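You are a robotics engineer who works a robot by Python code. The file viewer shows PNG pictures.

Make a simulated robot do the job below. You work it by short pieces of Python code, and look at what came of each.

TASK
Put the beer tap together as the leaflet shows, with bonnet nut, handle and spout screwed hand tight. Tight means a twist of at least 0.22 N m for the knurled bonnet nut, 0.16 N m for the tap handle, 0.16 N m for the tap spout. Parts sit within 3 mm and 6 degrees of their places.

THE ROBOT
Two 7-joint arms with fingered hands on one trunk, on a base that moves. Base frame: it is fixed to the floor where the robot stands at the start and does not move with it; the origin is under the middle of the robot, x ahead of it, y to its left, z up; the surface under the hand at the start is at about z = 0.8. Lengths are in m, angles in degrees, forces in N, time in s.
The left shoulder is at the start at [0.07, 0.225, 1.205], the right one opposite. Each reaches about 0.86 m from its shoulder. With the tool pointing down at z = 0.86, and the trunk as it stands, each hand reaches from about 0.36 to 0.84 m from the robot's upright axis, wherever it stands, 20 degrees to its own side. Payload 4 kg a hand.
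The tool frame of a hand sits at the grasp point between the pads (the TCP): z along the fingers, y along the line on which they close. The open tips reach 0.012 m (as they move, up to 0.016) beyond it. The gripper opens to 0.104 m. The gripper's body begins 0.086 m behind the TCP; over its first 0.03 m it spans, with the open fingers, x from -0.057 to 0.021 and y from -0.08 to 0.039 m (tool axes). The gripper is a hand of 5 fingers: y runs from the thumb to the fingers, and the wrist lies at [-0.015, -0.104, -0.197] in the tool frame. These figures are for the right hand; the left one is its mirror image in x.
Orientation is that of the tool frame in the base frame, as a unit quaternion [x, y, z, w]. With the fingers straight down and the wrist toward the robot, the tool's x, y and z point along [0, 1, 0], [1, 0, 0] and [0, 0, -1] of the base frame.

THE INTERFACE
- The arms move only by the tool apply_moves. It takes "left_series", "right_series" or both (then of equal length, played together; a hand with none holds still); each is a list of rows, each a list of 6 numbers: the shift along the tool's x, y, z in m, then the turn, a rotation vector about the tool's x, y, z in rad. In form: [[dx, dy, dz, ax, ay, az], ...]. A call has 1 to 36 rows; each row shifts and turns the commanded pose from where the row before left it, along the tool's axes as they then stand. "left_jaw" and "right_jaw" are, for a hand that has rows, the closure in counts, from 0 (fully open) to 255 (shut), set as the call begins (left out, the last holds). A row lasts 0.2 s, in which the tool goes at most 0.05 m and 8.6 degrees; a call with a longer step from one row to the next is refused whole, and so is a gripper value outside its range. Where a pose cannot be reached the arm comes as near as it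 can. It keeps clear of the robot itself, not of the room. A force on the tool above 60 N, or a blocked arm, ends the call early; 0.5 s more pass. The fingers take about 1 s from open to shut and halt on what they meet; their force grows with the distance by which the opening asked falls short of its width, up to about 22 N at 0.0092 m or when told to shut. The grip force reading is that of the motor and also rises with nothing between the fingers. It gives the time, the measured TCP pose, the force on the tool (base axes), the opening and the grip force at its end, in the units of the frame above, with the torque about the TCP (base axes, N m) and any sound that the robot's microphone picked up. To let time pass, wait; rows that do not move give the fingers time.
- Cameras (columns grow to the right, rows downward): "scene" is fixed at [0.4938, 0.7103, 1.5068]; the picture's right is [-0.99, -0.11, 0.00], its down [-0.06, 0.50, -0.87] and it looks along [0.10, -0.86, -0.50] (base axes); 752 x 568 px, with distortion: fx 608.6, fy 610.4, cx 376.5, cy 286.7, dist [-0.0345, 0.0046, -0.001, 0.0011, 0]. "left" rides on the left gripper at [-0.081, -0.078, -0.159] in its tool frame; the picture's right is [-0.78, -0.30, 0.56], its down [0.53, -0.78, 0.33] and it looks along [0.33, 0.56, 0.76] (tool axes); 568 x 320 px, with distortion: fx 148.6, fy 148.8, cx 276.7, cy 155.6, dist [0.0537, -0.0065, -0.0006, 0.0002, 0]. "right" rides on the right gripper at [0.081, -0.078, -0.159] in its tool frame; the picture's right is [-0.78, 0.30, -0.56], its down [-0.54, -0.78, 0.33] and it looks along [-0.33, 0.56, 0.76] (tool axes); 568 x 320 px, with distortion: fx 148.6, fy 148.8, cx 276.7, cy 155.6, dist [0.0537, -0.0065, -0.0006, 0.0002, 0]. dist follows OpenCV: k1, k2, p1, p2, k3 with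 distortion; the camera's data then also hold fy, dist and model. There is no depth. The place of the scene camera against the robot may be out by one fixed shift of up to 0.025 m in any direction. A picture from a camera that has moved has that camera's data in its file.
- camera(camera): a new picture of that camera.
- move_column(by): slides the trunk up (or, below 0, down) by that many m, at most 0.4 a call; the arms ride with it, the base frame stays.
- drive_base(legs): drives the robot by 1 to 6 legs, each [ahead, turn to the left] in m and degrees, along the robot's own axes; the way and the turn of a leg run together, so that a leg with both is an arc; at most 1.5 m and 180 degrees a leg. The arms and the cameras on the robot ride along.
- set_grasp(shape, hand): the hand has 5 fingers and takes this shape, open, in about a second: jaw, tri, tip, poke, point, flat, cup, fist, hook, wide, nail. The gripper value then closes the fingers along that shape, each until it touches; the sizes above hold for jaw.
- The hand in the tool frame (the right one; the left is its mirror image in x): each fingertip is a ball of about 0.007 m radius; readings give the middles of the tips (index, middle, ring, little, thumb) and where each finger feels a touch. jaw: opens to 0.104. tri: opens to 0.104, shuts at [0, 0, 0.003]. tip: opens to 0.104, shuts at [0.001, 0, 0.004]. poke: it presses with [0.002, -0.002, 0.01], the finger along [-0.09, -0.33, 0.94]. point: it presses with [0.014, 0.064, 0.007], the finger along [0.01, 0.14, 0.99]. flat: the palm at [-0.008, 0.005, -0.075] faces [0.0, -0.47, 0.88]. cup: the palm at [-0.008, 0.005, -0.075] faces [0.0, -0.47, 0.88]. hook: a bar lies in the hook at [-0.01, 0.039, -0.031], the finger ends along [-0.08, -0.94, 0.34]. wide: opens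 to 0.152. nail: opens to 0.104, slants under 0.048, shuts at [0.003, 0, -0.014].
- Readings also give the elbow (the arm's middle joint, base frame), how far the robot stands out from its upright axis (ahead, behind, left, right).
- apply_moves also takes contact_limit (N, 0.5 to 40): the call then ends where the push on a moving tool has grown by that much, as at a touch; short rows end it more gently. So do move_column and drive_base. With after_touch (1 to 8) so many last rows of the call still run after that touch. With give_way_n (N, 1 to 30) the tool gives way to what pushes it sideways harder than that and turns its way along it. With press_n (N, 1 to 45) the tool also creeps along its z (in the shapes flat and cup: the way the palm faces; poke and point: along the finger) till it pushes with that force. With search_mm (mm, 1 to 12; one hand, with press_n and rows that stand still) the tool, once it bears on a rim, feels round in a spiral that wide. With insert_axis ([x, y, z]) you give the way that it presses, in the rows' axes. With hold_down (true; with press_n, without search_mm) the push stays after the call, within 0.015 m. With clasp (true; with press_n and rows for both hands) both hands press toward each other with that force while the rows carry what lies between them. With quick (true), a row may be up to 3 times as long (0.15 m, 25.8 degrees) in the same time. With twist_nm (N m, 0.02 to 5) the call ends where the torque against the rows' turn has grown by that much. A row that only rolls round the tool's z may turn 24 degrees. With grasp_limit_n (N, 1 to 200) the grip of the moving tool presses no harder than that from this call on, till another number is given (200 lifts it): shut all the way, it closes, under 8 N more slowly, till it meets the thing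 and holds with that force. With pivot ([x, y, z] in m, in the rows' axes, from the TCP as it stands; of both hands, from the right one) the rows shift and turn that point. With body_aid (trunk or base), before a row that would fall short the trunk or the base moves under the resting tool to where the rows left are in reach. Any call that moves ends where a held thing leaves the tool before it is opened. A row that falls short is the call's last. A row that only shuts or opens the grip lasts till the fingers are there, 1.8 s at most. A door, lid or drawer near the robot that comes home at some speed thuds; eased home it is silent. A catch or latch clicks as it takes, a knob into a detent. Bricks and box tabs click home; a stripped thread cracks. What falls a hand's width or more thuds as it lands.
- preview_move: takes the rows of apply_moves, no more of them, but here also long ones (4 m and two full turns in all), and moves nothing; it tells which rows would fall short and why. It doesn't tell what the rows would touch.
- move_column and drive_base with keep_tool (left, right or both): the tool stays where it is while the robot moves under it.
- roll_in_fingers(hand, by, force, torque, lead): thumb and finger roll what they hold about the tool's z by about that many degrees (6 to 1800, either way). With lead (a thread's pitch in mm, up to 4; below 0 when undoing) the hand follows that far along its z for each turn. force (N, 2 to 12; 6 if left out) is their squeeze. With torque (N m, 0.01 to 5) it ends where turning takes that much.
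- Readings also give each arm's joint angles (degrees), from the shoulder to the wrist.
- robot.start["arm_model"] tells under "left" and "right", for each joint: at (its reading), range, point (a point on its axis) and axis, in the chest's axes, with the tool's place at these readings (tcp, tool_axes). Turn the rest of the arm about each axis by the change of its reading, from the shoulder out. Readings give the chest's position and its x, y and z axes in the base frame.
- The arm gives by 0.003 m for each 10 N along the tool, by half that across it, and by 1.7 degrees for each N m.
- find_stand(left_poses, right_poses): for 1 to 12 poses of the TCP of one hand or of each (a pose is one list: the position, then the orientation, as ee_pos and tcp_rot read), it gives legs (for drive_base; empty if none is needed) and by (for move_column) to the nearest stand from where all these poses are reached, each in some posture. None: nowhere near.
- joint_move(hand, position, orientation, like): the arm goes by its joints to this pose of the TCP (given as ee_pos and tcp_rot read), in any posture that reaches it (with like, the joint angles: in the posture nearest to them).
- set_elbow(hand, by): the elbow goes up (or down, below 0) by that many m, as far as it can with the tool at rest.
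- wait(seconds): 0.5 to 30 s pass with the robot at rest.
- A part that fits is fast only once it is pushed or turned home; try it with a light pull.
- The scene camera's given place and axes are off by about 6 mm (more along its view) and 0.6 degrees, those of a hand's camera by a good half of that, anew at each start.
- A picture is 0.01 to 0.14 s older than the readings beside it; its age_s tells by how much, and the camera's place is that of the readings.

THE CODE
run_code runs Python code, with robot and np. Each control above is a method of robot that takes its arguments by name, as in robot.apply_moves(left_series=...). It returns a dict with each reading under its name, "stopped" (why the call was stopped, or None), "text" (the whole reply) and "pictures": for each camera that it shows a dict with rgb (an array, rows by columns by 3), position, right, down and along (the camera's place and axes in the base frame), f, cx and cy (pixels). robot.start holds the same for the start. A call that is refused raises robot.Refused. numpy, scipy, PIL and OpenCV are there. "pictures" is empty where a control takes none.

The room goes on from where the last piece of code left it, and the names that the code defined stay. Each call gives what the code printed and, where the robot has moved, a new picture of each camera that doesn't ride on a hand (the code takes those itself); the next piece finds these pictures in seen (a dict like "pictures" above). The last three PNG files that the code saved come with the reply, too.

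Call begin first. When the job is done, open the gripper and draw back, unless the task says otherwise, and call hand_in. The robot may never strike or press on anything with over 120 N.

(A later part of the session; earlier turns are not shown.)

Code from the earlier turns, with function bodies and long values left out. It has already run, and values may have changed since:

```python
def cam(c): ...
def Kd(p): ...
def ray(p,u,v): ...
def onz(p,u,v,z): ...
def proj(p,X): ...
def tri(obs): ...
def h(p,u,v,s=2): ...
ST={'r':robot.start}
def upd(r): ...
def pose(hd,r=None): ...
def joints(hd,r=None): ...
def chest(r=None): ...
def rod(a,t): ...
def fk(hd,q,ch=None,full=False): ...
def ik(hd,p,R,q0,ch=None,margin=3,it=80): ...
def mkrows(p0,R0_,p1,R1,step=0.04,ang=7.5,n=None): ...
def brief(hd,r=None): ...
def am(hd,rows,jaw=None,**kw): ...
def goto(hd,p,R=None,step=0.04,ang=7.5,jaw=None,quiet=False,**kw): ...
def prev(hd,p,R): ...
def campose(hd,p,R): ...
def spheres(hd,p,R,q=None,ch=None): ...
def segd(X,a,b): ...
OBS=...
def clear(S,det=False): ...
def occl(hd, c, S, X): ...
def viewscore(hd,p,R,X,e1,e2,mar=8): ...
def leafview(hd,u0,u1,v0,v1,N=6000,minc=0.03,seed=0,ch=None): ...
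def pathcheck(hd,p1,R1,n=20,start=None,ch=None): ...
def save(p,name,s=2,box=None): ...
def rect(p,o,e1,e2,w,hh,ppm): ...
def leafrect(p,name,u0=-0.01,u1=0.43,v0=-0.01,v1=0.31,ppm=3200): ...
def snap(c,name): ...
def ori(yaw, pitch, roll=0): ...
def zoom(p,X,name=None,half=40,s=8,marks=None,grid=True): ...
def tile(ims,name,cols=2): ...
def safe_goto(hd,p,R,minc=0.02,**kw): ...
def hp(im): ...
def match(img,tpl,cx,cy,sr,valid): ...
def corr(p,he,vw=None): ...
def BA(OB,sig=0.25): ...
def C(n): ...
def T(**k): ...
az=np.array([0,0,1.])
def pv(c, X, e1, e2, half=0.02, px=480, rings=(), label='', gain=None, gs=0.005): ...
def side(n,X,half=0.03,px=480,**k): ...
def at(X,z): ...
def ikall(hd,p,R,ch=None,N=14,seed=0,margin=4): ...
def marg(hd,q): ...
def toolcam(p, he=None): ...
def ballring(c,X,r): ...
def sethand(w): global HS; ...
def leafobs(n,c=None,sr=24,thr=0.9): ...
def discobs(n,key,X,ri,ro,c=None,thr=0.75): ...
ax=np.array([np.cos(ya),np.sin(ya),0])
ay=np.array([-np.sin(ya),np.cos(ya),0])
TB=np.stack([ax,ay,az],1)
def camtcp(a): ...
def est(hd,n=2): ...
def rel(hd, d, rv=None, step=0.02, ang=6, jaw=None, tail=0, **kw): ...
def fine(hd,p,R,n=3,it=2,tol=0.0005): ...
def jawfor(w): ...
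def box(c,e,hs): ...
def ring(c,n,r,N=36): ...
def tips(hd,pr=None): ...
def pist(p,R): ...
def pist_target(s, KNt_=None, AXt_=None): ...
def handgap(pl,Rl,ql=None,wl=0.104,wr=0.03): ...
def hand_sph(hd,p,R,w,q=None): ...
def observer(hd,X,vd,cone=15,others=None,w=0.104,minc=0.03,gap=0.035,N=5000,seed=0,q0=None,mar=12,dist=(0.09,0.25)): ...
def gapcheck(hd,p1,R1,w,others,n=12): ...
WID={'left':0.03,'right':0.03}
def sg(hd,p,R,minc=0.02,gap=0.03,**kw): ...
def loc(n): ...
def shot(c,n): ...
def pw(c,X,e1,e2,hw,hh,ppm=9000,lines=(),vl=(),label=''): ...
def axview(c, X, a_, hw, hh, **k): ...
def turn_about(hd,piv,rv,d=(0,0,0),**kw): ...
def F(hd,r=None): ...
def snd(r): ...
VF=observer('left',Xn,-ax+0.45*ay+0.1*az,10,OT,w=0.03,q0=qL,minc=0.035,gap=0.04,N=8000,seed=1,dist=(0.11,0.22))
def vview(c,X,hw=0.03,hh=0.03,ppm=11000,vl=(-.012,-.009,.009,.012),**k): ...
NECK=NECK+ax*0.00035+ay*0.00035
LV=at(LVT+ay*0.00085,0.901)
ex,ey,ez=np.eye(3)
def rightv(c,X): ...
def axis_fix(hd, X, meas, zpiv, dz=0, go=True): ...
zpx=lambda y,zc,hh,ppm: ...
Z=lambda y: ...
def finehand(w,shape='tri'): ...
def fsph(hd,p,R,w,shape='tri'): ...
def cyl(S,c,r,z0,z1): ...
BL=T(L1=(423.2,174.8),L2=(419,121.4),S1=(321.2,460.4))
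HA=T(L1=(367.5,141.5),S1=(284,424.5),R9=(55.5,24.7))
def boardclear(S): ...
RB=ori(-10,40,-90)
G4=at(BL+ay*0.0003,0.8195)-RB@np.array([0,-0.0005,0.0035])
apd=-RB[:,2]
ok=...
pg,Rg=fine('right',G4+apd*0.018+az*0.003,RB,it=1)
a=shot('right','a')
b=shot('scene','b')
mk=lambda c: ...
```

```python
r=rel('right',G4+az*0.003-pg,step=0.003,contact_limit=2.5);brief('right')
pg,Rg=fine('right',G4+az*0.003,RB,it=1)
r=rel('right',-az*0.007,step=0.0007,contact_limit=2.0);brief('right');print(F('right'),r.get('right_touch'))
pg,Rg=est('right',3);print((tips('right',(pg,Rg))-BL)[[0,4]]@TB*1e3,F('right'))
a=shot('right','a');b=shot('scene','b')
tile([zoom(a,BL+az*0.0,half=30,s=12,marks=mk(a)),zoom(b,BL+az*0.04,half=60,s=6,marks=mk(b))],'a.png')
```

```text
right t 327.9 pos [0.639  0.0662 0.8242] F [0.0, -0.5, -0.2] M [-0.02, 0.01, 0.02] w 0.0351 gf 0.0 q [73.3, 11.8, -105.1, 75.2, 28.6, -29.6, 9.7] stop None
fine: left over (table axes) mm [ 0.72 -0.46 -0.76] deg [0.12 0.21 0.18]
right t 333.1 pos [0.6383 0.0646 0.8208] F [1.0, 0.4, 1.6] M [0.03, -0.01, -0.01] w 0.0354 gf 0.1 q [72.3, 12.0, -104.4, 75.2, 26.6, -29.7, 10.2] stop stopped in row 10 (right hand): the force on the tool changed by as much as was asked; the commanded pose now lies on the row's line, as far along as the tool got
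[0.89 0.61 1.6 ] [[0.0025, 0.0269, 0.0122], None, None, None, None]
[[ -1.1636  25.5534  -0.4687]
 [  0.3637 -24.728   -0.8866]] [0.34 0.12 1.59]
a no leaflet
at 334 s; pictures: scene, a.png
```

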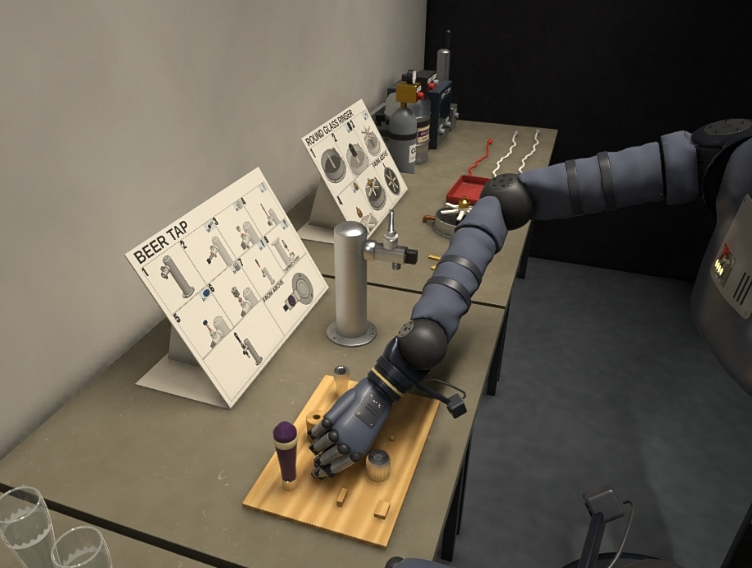

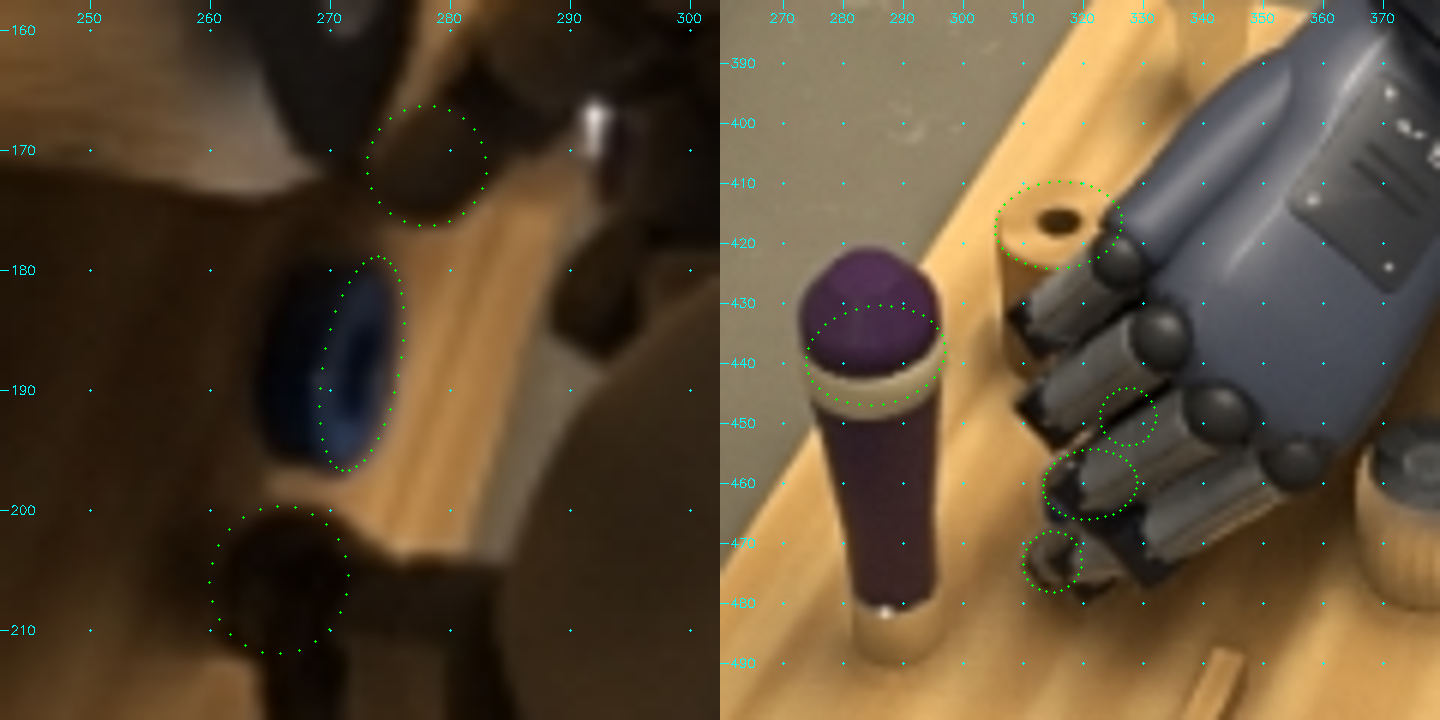

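```python
rel('right',az*0.0009+ax*0.0003,tail=1);print(F('right'))
am('right',[[0]*6]*3,jaw=jawfor(0.027))
r=am('right',[[0]*6]*8,jaw=255,grasp_limit_n=5);r=upd(robot.wait(seconds=0.7));brief('right');print(r.get('right_touch'),r['right_fingertips'],F('right'))
pg,Rg=est('right',2);BLt=Rg.T@(BL-pg);print(BLt)
a=shot('right','a');i1=zoom(a,BL,half=30,s=12,marks=[ring(BL,az,0.0115)])
r=rel('right',az*0.008,step=0.002);r=rel('right',apd*0.02,step=0.004,tail=1);brief('right');print(r.get('right_touch'))
p,R=est('right',2);a=shot('right','a')
tile([i1,zoom(a,p+R@BLt,half=30,s=12,marks=[ring(p+R@BLt,az,0.0115)])],'a.png')
```

```text
[0.67 0.66 1.8 ]
right t 338.8 pos [0.6397 0.0647 0.8222] F [-0.7, 0.1, 1.1] M [-0.01, 0.01, -0.02] w 0.0193 gf 4.9 q [72.4, 12.1, -104.5, 75.4, 26.8, -29.7, 10.1] stop None
[[0.0001, 0.0112, 0.0054], None, None, None, [0.0006, -0.0112, 0.005]] [[0.0001, 0.0159, 0.0044], [-0.0077, -0.0034, -0.0572], [-0.0258, -0.0059, -0.0641], [-0.0368, -0.0067, -0.0703], [-0.0003, -0.0163, 0.0032]] [-0.09 -0.06  1.72]
[ 0.0013 -0.0007  0.0053]
a no leaflet
right t 342.7 pos [0.6271 0.0669 0.8442] F [-0.6, 1.3, -0.1] M [0.01, -0.01, 0.0] w 0.0001 gf 5.1 q [74.2, 13.8, -103.6, 81.0, 27.4, -33.7, 10.6] stop None
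None
a no leaflet
at 344 s; pictures: scene, a.png
```

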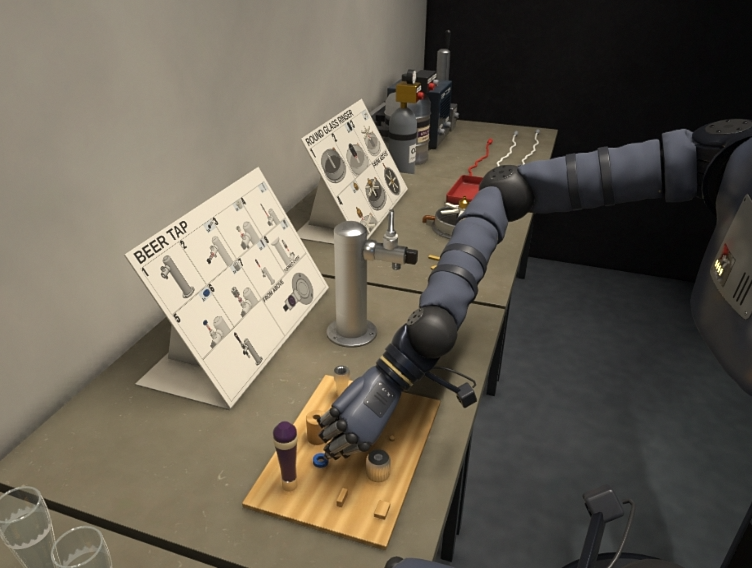

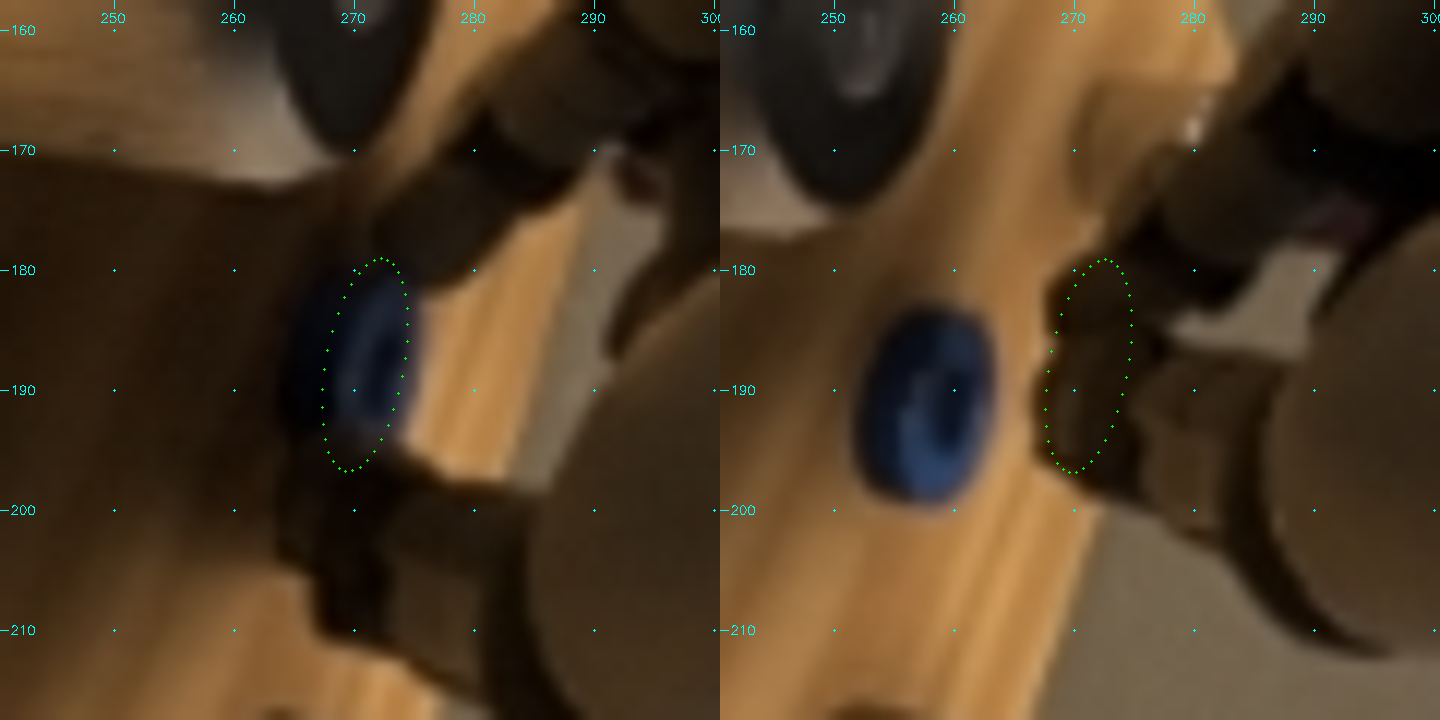

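```python
am('right',[[0]*6]*2,jaw=jawfor(0.034))
rel('right',apd*0.02+az*0.01,step=0.008)
a=shot('right','a');b=shot('scene','b')
tile([pv(a,BL,-ay,ax,0.025,600,rings=(0.0055,0.0115)),pv(b,BL,-ay,ax,0.025,600,rings=(0.0055,0.0115))],'a.png')
def nailsph(p,R,w=0.034):
    H=finehand(w,'tip');H[:12,2]-=np.r_[np.linspace(0.018,0.012,4),np.linspace(0.012,0.004,4),np.linspace(0.004,0,4)];H[:12,1]+=np.r_[np.linspace(0,0.008,4),np.linspace(0.008,0.01,4),np.linspace(0.01,0,4)]
    ex_=np.array([[0,-0.024,-0.015,0.008],[0,-0.043,-0.022,0.012],[0,-0.04,-0.04,0.012]])
    H=np.vstack([H[H[:,2]<-0.012],ex_]);return np.c_[H[:,:3]@R.T+p,H[:,3]]
for x in [0.63,0.62,0.61,0.60,0.59]:
    row=[]
    for y in [0.07,0.06,0.05,0.04,0.03,0.02,0.0,-0.02]:
        b_=max((min(boardclear(nailsph(np.array([x,y,0.803]),ori(y_,0))).values()),y_) for y_ in range(-40,100,10));row.append('%5.1f@%3d'%(b_[0]*1e3,b_[1]))
    print(x,*row)
print('drag clearance')
for x in [0.64,0.63,0.62,0.61,0.60,0.59]:
    row=[]
    for y in [0.07,0.06,0.05,0.04,0.03,0.02,0.0,-0.02]:
        R=RB;row.append('%5.1f'%(1e3*min(boardclear(fsph('right',np.array([x,y,0.818])-R@np.array([0,0,0.0035]),R,0.02,'tip')).values())))
    print(x,*row)
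```

```text
a no leaflet
0.63   2.6@ 60   6.6@ 70   4.5@ 80  -0.5@ 90  -9.3@ 90 -12.7@-40   5.4@-40  24.4@-40
0.62   9.3@ 50   8.7@ 80   9.2@ 90   1.5@ 90  -6.8@ 90  -8.8@-40   6.8@-40  26.1@-40
0.61  13.7@ 60  12.7@ 80  11.9@ 90   3.1@ 90  -4.8@ 90  -8.5@-40   7.8@-40  26.8@-40
0.6  16.3@ 70  18.6@ 80  15.7@ 90   7.8@ 90   1.3@ 90  -1.4@ 10  11.5@-40  29.3@-40
0.59  16.0@ 90  16.9@ 70  15.2@ 70  11.4@ 80   7.5@  0   7.5@ 10  14.2@-40  33.4@-40
drag clearance
0.64   7.1  12.4   5.8  -0.2  -3.1  -1.4  -8.4  -2.7
0.63  16.4  20.0  13.5   8.9   6.9   8.1   1.3   0.9
0.62  12.5  15.1   9.5   6.2   5.3   6.5  11.2   9.0
0.61   6.5  10.5   4.9   2.1   0.8   3.0  11.6  18.5
0.6   2.9   6.1  -1.0  -7.2  -8.8  -5.9   9.2  26.4
0.59  -0.8  -0.4  -6.4 -11.6 -11.4  -8.8   5.6  25.3
at 346 s; pictures: scene, a.png
```

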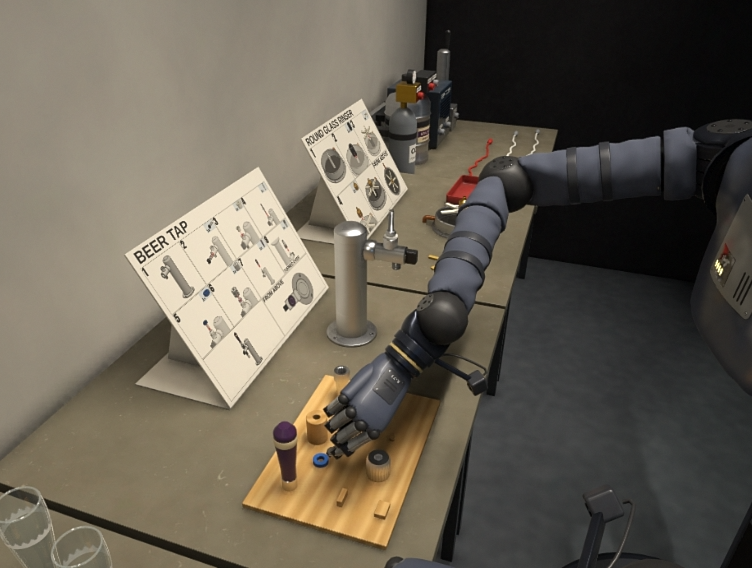

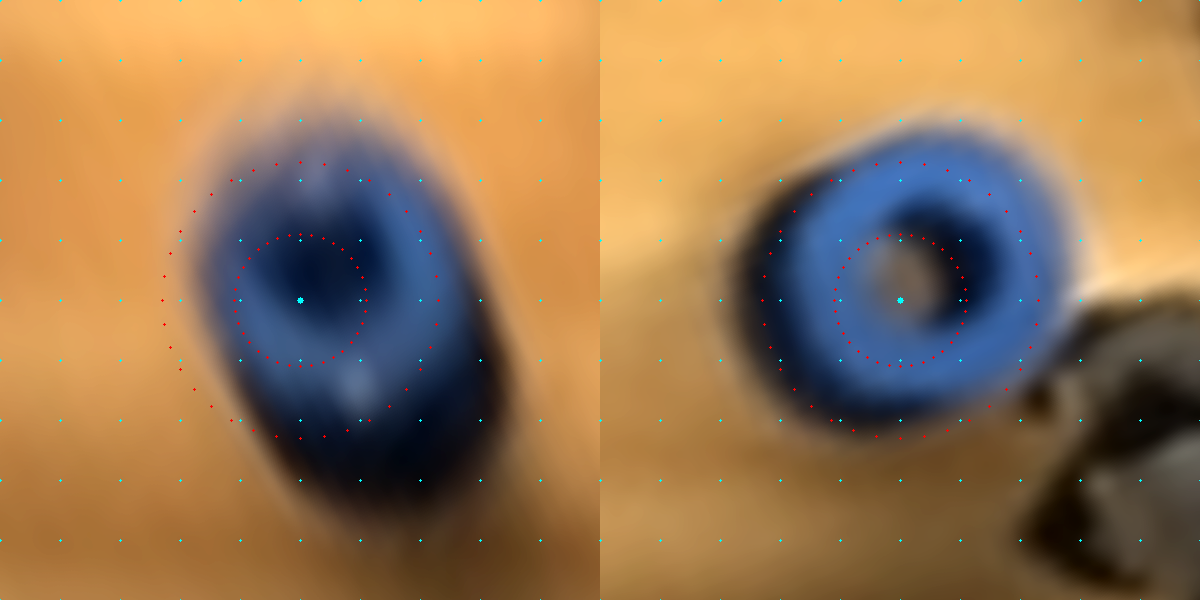

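```python
BL=BL+ax*0.0025-ay*0.0025
G4=at(BL,0.8185)-RB@np.array([0,-0.0005,0.0035])
goto('right',G4+apd*0.018+az*0.003,RB,step=0.006,contact_limit=2.5,quiet=True)
pg,Rg=fine('right',G4+apd*0.018+az*0.003,RB,it=1)
r=rel('right',G4+az*0.003-pg,step=0.003,contact_limit=2.5)
pg,Rg=fine('right',G4+az*0.003,RB,it=1)
r=rel('right',-az*0.007,step=0.0007,contact_limit=2.0);brief('right');print(F('right'),r.get('right_touch'))
pg,Rg=est('right',2);print((tips('right',(pg,Rg))-BL)[[0,4]]@TB*1e3,F('right'))
am('right',[[0]*6]*3,jaw=jawfor(0.027))
r=am('right',[[0]*6]*8,jaw=255,grasp_limit_n=3);r=upd(robot.wait(seconds=0.5));brief('right');print(r.get('right_touch'),r['right_fingertips'],F('right'))
r=rel('right',np.array([-0.012,0,0]),step=0.002,contact_limit=6);brief('right');print(r.get('right_touch'),F('right'))
a=shot('right','a');b=shot('scene','b')
tile([zoom(a,BL,half=30,s=12),zoom(b,BL+az*0.04,half=60,s=6)],'a.png')
```

```text
fine: left over (table axes) mm [-1.2   0.01  0.53] deg [-0.3   0.07 -0.33]
fine: left over (table axes) mm [ 0.07 -0.9  -0.71] deg [-0.08 -0.46  0.21]
right t 357.2 pos [0.643  0.0624 0.8217] F [0.7, -0.5, -0.2] M [0.0, 0.01, 0.02] w 0.0345 gf 0.0 q [72.1, 12.4, -103.7, 74.6, 28.7, -28.8, 8.1] stop stopped in row 9 (right hand): the force on the tool changed by as much as was asked; the commanded pose now lies on the row's line, as far along as the tool got
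[ 0.79 -0.34 -0.2 ] [[0.0031, 0.0258, 0.0115], None, None, None, [0.0026, -0.0288, 0.0123]]
[[  0.3782  25.4716   0.7888]
 [  1.3591 -25.0335   1.2529]] [ 0.22 -0.11  0.45]
right t 361.0 pos [0.643  0.0625 0.822 ] F [1.7, 1.1, 2.1] M [0.0, 0.02, 0.02] w 0.022 gf 3.1 q [72.1, 12.4, -103.7, 74.6, 28.7, -28.9, 8.1] stop None
[[0.0006, 0.0117, 0.0044], None, None, None, [0.0011, -0.0122, 0.0055]] [[0.0009, 0.0175, 0.0026], [-0.0093, -0.0043, -0.0538], [-0.0257, -0.0059, -0.0613], [-0.0357, -0.0062, -0.0674], [0.0002, -0.0184, 0.0031]] [-0.07 -0.32  1.17]
right t 362.7 pos [0.6297 0.0643 0.8223] F [-0.1, 0.7, 1.5] M [-0.01, -0.01, -0.03] w 0.0219 gf 3.2 q [71.2, 13.5, -102.8, 77.6, 26.4, -31.0, 9.3] stop None
[[0.0014, 0.0129, 0.0053], None, None, None, [0.0014, -0.0125, 0.005]] [-0.25  0.66  1.5 ]
a no leaflet
at 363 s; pictures: scene, a.png
```

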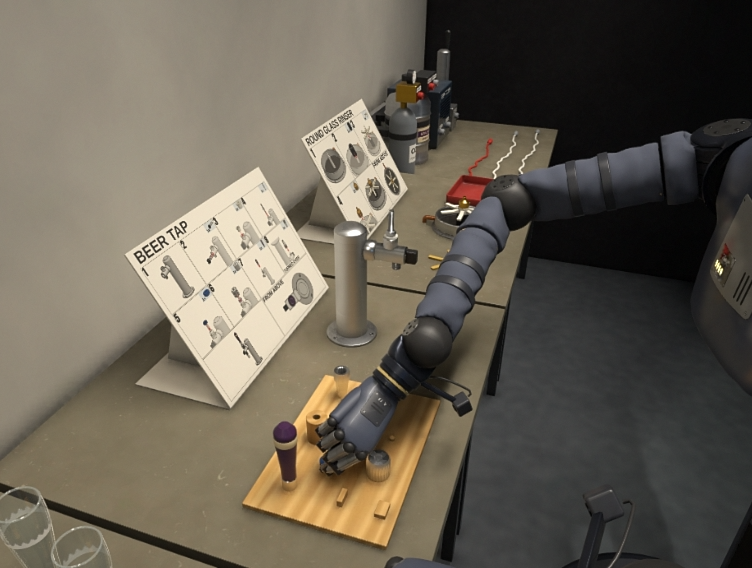

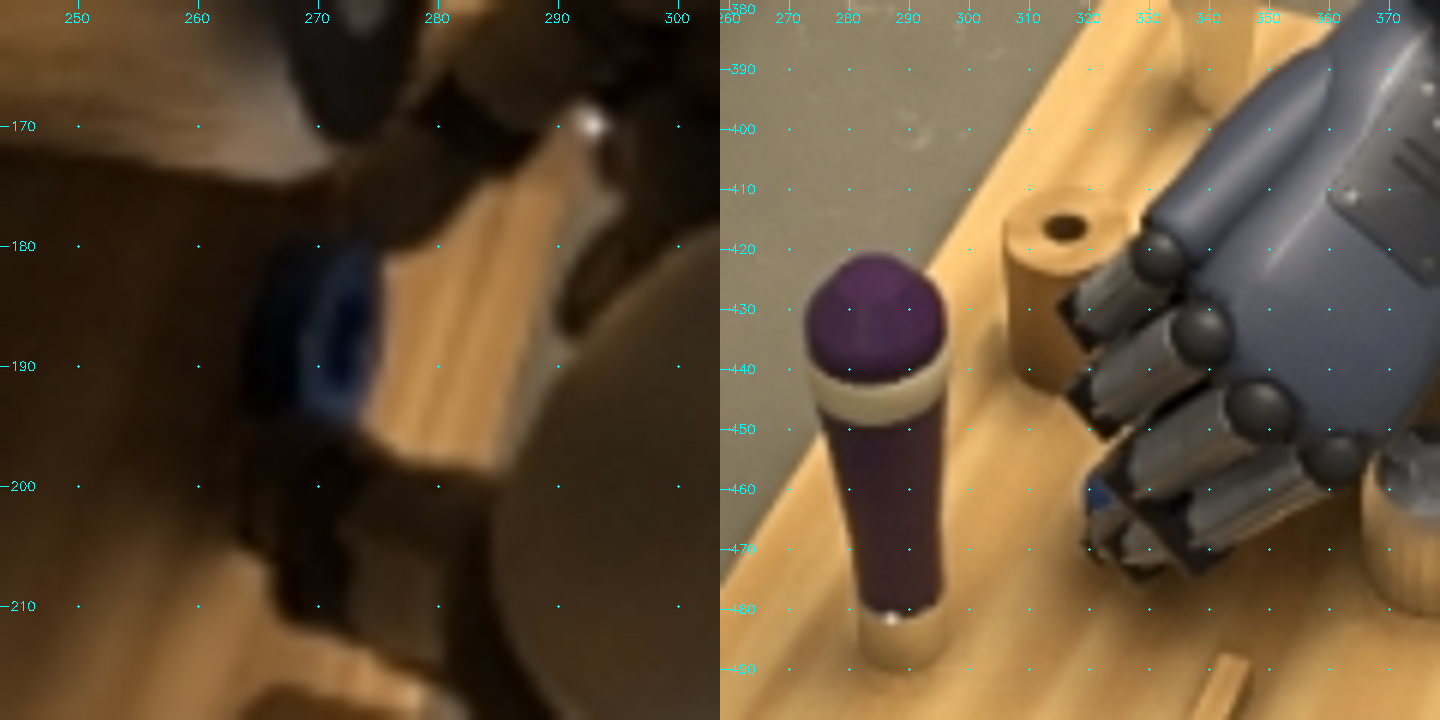

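```python
r=rel('right',np.array([-0.022,-0.001,0]),step=0.002,contact_limit=4);brief('right');print(r.get('right_touch'),F('right'))
r=am('right',[[0]*6]*3,jaw=jawfor(0.034))
rel('right',az*0.05,step=0.008)
b=shot('scene','b');a=shot('right','a');B2=np.array([0.609,0.060,0.8176])
sg('right',[0.58,0.03,0.96],RB,minc=0.01,step=0.02)
RNl=ori(80,0)
sg('right',at(B2,0.95),RNl,minc=0.015,step=0.02,ang=5)
upd(robot.set_grasp(shape='nail',hand='right'));r=am('right',[[0]*6]*3,jaw=jawfor(0.034));print(r['right_fingertips'],r['right_grip_width'])
c_=shot('right','c')
tile([pv(c,B2,-ay,ax,0.025,480,rings=(0.0055,0.0115)) for c in(a,b,c_)],'a.png',3);print(prev('right',at(B2,0.803),RNl))
```

```text
right t 365.6 pos [0.6075 0.0619 0.8217] F [-0.1, 0.0, 0.9] M [0.03, -0.05, -0.01] w 0.0217 gf 3.4 q [69.5, 15.6, -101.4, 83.2, 22.6, -34.8, 11.3] stop None
[[0.0008, 0.0118, 0.0049], None, None, None, [0.0005, -0.0129, 0.0052]] [-0.1  -0.02  0.9 ]
a no leaflet
right t 370.6 pos [0.5811 0.0293 0.9592] F [0.0, 1.1, 0.4] M [-0.02, 0.02, -0.01] w 0.0357 gf 0.1 q [85.1, 25.6, -99.0, 104.5, 37.1, -46.1, 8.6] stop None
   err mm [ 1.1 -0.7 -0.8] deg 0.34
right t 373.3 pos [0.61  0.058 0.949] F [-0.3, -0.2, -0.6] M [0.0, 0.0, 0.01] w 0.0357 gf 0.0 q [83.5, 11.9, -89.3, 62.1, 106.4, -55.4, -37.2] stop None
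   err mm [ 1. -2. -1.] deg 0.33
[[0.0027, 0.0259, -0.0132], [-0.0089, -0.0036, -0.0463], [-0.0245, -0.0076, -0.0547], [-0.0349, -0.008, -0.062], [0.0022, -0.0251, -0.0149]] 0.0346
c no leaflet
every row is in reach
right fingertips at the last pose, as now bent (base frame): [[0.61, 0.085, 0.817], [0.616, 0.054, 0.851], [0.631, 0.048, 0.859], [0.642, 0.045, 0.866], [0.601, 0.035, 0.819]]
at 377 s; pictures: scene, a.png
```

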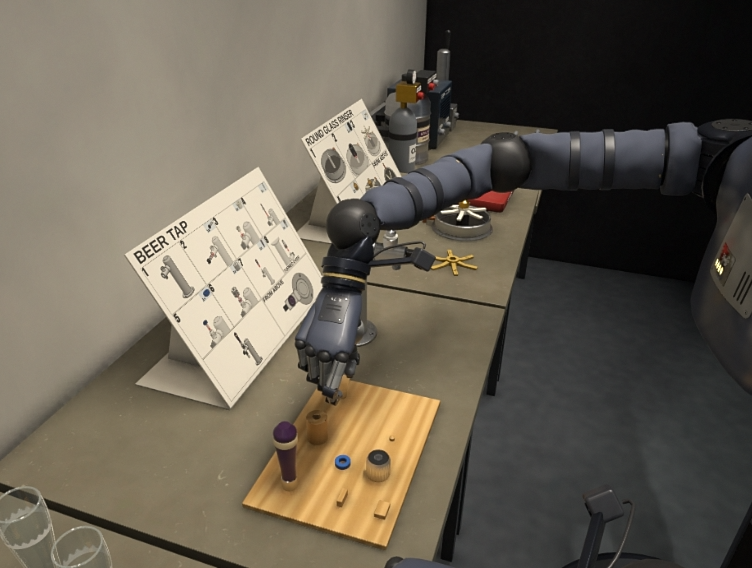

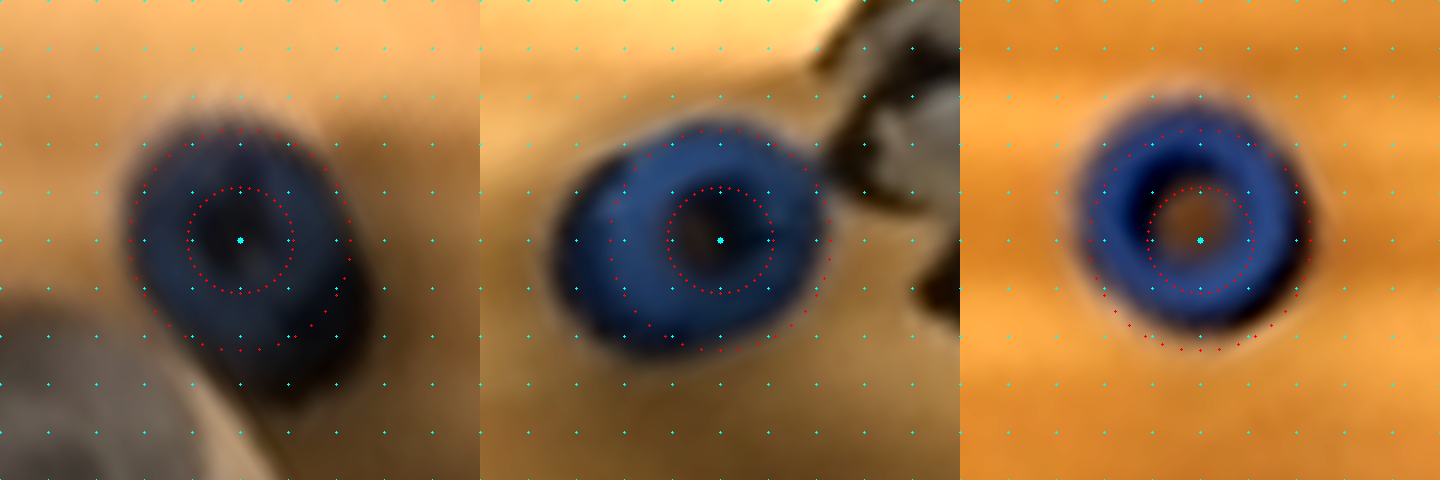

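```python
BL=B2+ax*0.0015+ay*0.0008
G5=at(BL,0.8225)-RNl@np.array([0.0027,0.0,-0.014])
print([{k:round(float(v)*1e3,1) for k,v in boardclear(nailsph(G5+az*s,RNl)).items()} for s in(-0.004,0.02,0.05)])
goto('right',G5+az*0.05,RNl,step=0.015,quiet=True);fine('right',G5+az*0.05,RNl,it=1)
r=rel('right',-az*0.05,step=0.005,contact_limit=2.5);brief('right')
pg,Rg=fine('right',G5,RNl,it=1)
print((tips('right',(pg,Rg))-BL)[[0,4]]@TB*1e3)
a=snap('right','a');tc=toolcam(a);bt=Rg.T@(BL-pg);print(bt);b=shot('scene','b')
tile([pv(tc,np.array([0.0027,0,bt[2]]),-ey,-ex,0.03,720,rings=(0.0055,0.0115)),zoom(b,BL+az*0.04,half=60,s=6)],'a.png')
```

```text
[{'handle': 11.1, 'holder': 15.1, 'nut': 37.8}, {'handle': 10.5, 'holder': 23.6, 'nut': 37.8}, {'handle': 9.9, 'holder': 31.4, 'nut': 46.6}]
fine: left over (table axes) mm [ 0.37 -0.61 -0.76] deg [-0.11  0.15  0.25]
right t 384.0 pos [0.6123 0.06   0.809 ] F [0.1, 0.3, 0.0] M [0.02, 0.0, -0.02] w 0.0346 gf 0.0 q [70.2, 6.0, -91.0, 48.1, 105.8, -46.9, -50.5] stop None
fine: left over (table axes) mm [-0.23  0.62 -1.17] deg [-0.06  0.17  0.27]
[[ -0.8591  25.262    5.281 ]
 [  1.7108 -25.6771   6.9359]]
[ 0.0029  0.0006 -0.0079]
at 387 s; pictures: scene, a.png
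```

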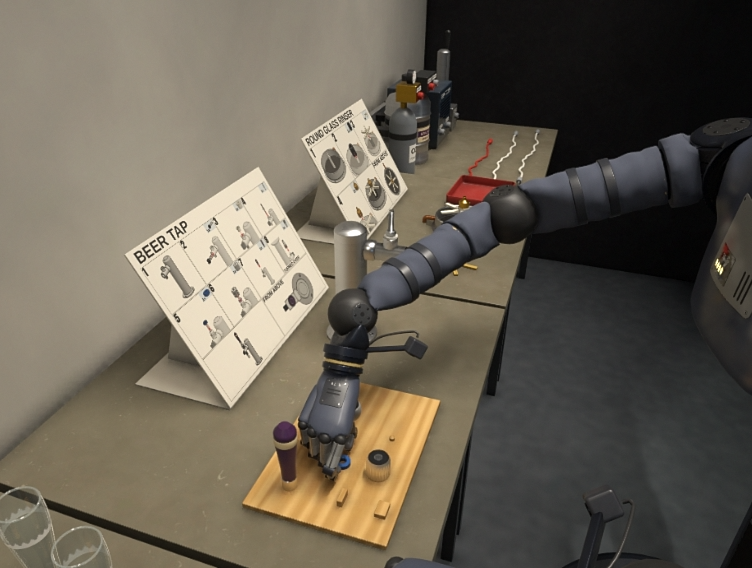

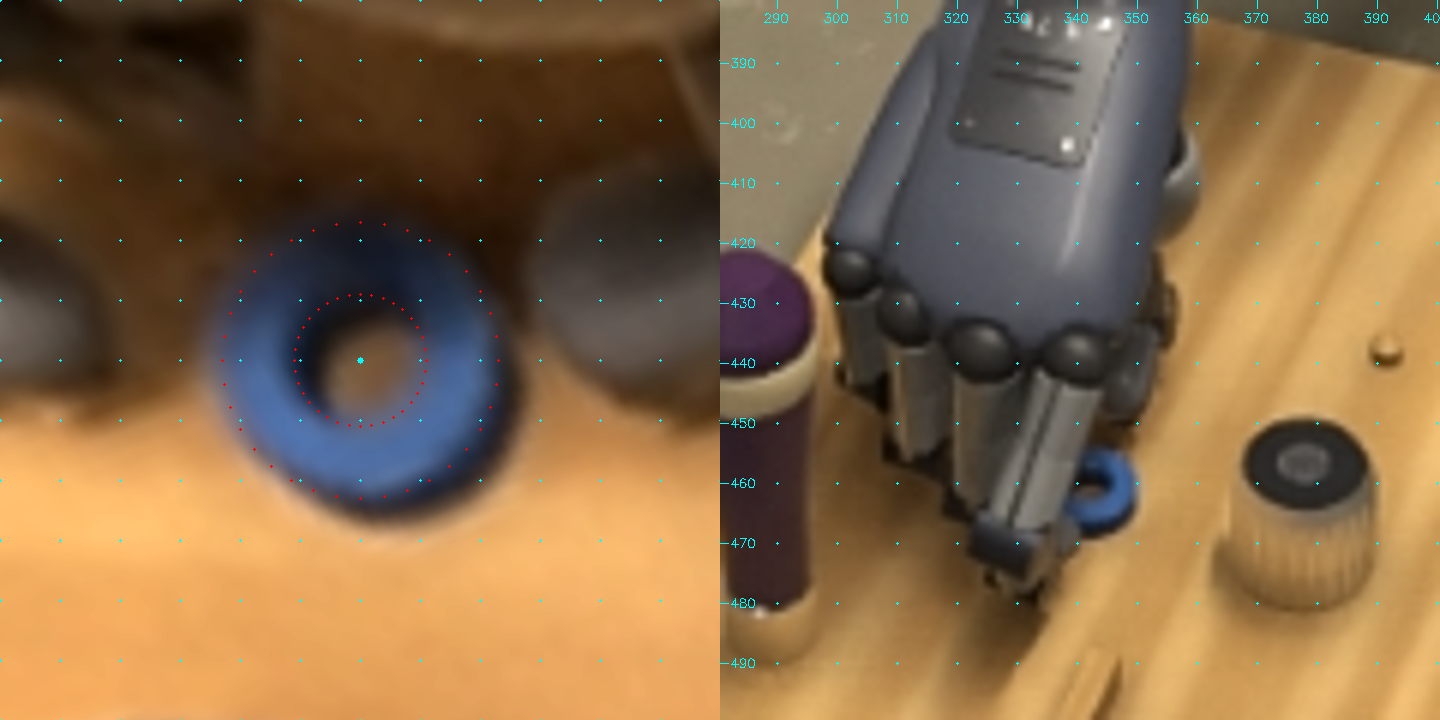

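```python
rel('right',ay*0.0006-az*0.002)
r=am('right',[[0]*6]*5,press_n=3);brief('right');print(F('right'),r.get('right_touch'))
r=am('right',[[0]*6]*8,jaw=255,grasp_limit_n=5,press_n=3);brief('right');print(F('right'),r.get('right_touch'),r['right_fingertips'])
r=am('right',[[0,0,-0.004,0,0,0]]*2+[[0]*6]*2);brief('right');print(F('right'),r.get('right_touch'),r['right_fingertips'])
a=snap('right','a');i1=zoom(a,[279,184],half=24,s=15)
r=upd(robot.wait(seconds=8));brief('right');print(F('right'),r.get('right_touch'))
a=snap('right','a');b=shot('scene','b')
tile([i1,zoom(a,[279,184],half=24,s=15),zoom(b,BL,half=24,s=15)],'a.png')
```

```text
right t 388.6 pos [0.6136 0.0617 0.802 ] F [0.0, 1.2, 2.5] M [0.04, 0.0, 0.05] w 0.0346 gf 0.2 q [69.4, 5.1, -90.4, 46.3, 105.8, -46.8, -51.8] stop None
[0.09 0.05 1.02] [[0.0054, 0.0215, -0.0073], None, None, None, None]
right t 390.8 pos [0.6134 0.0621 0.8026] F [1.1, -0.8, 2.6] M [0.03, 0.03, 0.02] w 0.0182 gf 5.4 q [69.4, 5.1, -90.4, 46.2, 105.8, -46.9, -51.8] stop None
[0.43 0.18 2.97] [[0.0041, 0.0123, -0.0107], None, None, None, [0.0021, -0.0128, -0.0126]] [[0.0038, 0.0156, -0.0139], [-0.0091, -0.0033, -0.0569], [-0.0254, -0.0066, -0.063], [-0.0368, -0.0068, -0.0687], [0.0028, -0.0179, -0.0157]]
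right t 391.7 pos [0.6129 0.0616 0.8107] F [-0.4, -0.4, -0.3] M [0.03, 0.02, 0.02] w 0.0175 gf 5.0 q [70.1, 5.8, -90.5, 47.9, 105.3, -47.1, -50.3] stop None
[0.03 0.11 0.83] [[0.0026, 0.0118, -0.0131], None, None, None, [0.0027, -0.0118, -0.0133]] [[0.0037, 0.0154, -0.0131], [-0.0091, -0.0033, -0.0569], [-0.0254, -0.0066, -0.063], [-0.0368, -0.0056, -0.0682], [0.0028, -0.0179, -0.0157]]
right t 399.7 pos [0.6131 0.0619 0.8105] F [0.1, 0.4, 0.0] M [0.0, 0.01, -0.01] w 0.0184 gf 4.7 q [70.1, 5.7, -90.5, 47.8, 105.4, -47.2, -50.4] stop None
[ 0.01 -0.02 -0.06] [[0.0021, 0.011, -0.0115], None, None, None, [0.0018, -0.013, -0.0133]]
at 400 s; pictures: scene, a.png
```

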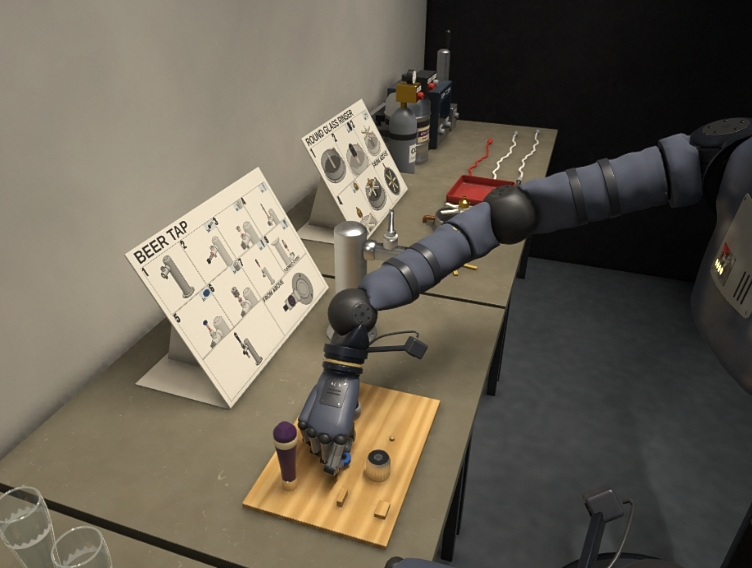

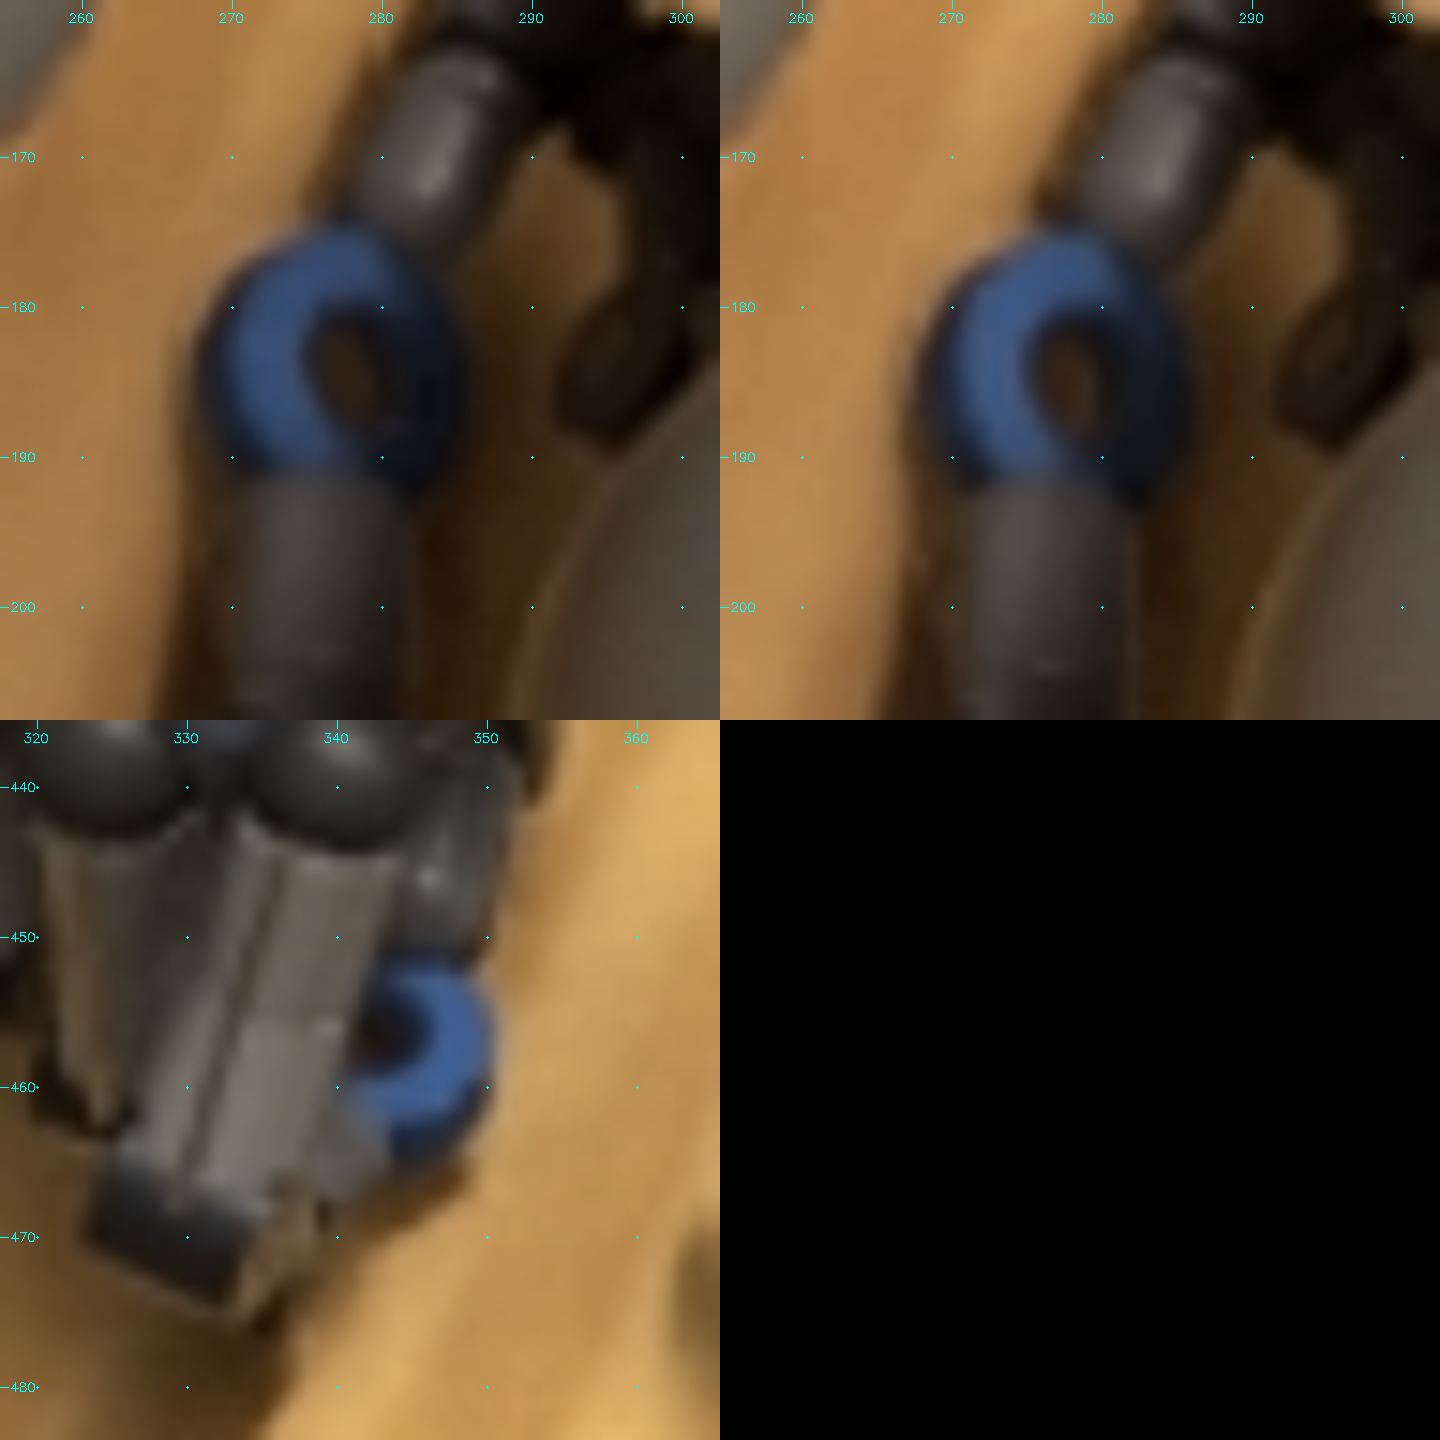

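```python
WID['right']=0.03
rel('right',az*0.04,step=0.008);rel('right',az*0.08-ax*0.01,step=0.015)
WT=np.array([0.003,-0.0005,-0.0075])
TWs=at(NECK,1.081)-RNl@WT
ob=OBS.pop('stem')
ok=sg('right',[0.57,-0.10,1.10],RNl,step=0.02) and sg('right',TWs+az*0.03,RNl,step=0.02) and sg('right',TWs,RNl,step=0.008)
OBS['stem']=ob
print(ST['r'].get('right_touch'))
VF2=(None,VF[1]+np.array([-0.003,0.003,0.04]),VF[2])
ok=ok and sg('left',[0.58,0.12,1.08],ori(-10,45),step=0.04) and sg('left',[0.62,-0.05,1.08],VF[2],step=0.035) and sg('left',VF2[1],VF[2],step=0.025)
pg,Rg=est('right',2);print(TB.T@(pg-TWs)*1e3)
a=shot('left','a');b=shot('scene','b');c_=snap('right','c')
tile([vview(c,at(NECK,1.075),hw=0.025,hh=0.025,ppm=14000,vl=(-.0115,-.0047,.0047,.0115)) for c in (a,b)]+[pv(toolcam(c_),np.array([WT[0],WT[1],-0.0145]),-ey,-ex,0.025,700,rings=(0.0055,0.0115))],'a.png')
```

```text
right t 405.9 pos [ 0.5704 -0.0986  1.1006] F [0.4, -0.5, 0.5] M [-0.01, 0.02, 0.01] w 0.0164 gf 4.7 q [94.3, 37.3, -80.7, 83.2, 112.6, -71.4, -35.0] stop None
   err mm [0.4 1.4 0.6] deg 0.29
right t 408.2 pos [ 0.578  -0.2767  1.1039] F [0.0, 0.1, 0.1] M [-0.02, 0.0, -0.01] w 0.0164 gf 4.9 q [93.0, 52.2, -78.3, 73.7, 118.8, -83.8, -56.5] stop None
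   err mm [ 0.2408 -0.4367  0.4   ] deg 0.26
right t 409.4 pos [ 0.5774 -0.2767  1.0733] F [0.3, 0.5, 0.2] M [0.03, -0.01, -0.04] w 0.0174 gf 5.0 q [89.6, 52.8, -77.5, 75.1, 117.6, -81.6, -57.4] stop None
   err mm [-0.3592 -0.4367 -0.2   ] deg 0.33
[[0.0023, 0.01, -0.0103], None, None, None, [0.0021, -0.0133, -0.0121]]
left t 412.2 pos [0.5787 0.121  1.0796] F [-0.3, -1.0, -0.1] M [0.0, 0.02, 0.01] w 0.0001 gf 0.0 q [70.6, 50.9, -81.3, 129.0, -3.6, -67.7, 83.9] stop None
   err mm [-1.3  1.  -0.4] deg 0.23
left t 414.1 pos [ 0.6212 -0.0499  1.0803] F [-0.8, 0.8, 0.0] M [0.03, 0.01, -0.02] w 0.0001 gf 0.1 q [52.9, 15.2, -82.0, 94.2, -63.6, -74.7, 133.0] stop None
   err mm [1.2 0.1 0.3] deg 0.33
left t 415.9 pos [ 0.6755 -0.1748  1.0897] F [0.1, -0.3, -0.7] M [0.01, -0.01, 0.0] w 0.0001 gf 0.0 q [60.3, -8.6, -83.9, 62.1, -60.7, -71.6, 140.3] stop None
   err mm [ 0.2602 -2.3468  0.886 ] deg 0.14
[-1.0479 -0.7992 -0.8711]
right in this view (table axes) [-0.37 -0.93  0.  ] elev 2
right in this view (table axes) [-0.96 -0.3   0.  ] elev 23
at 416 s; pictures: scene, a.png
```

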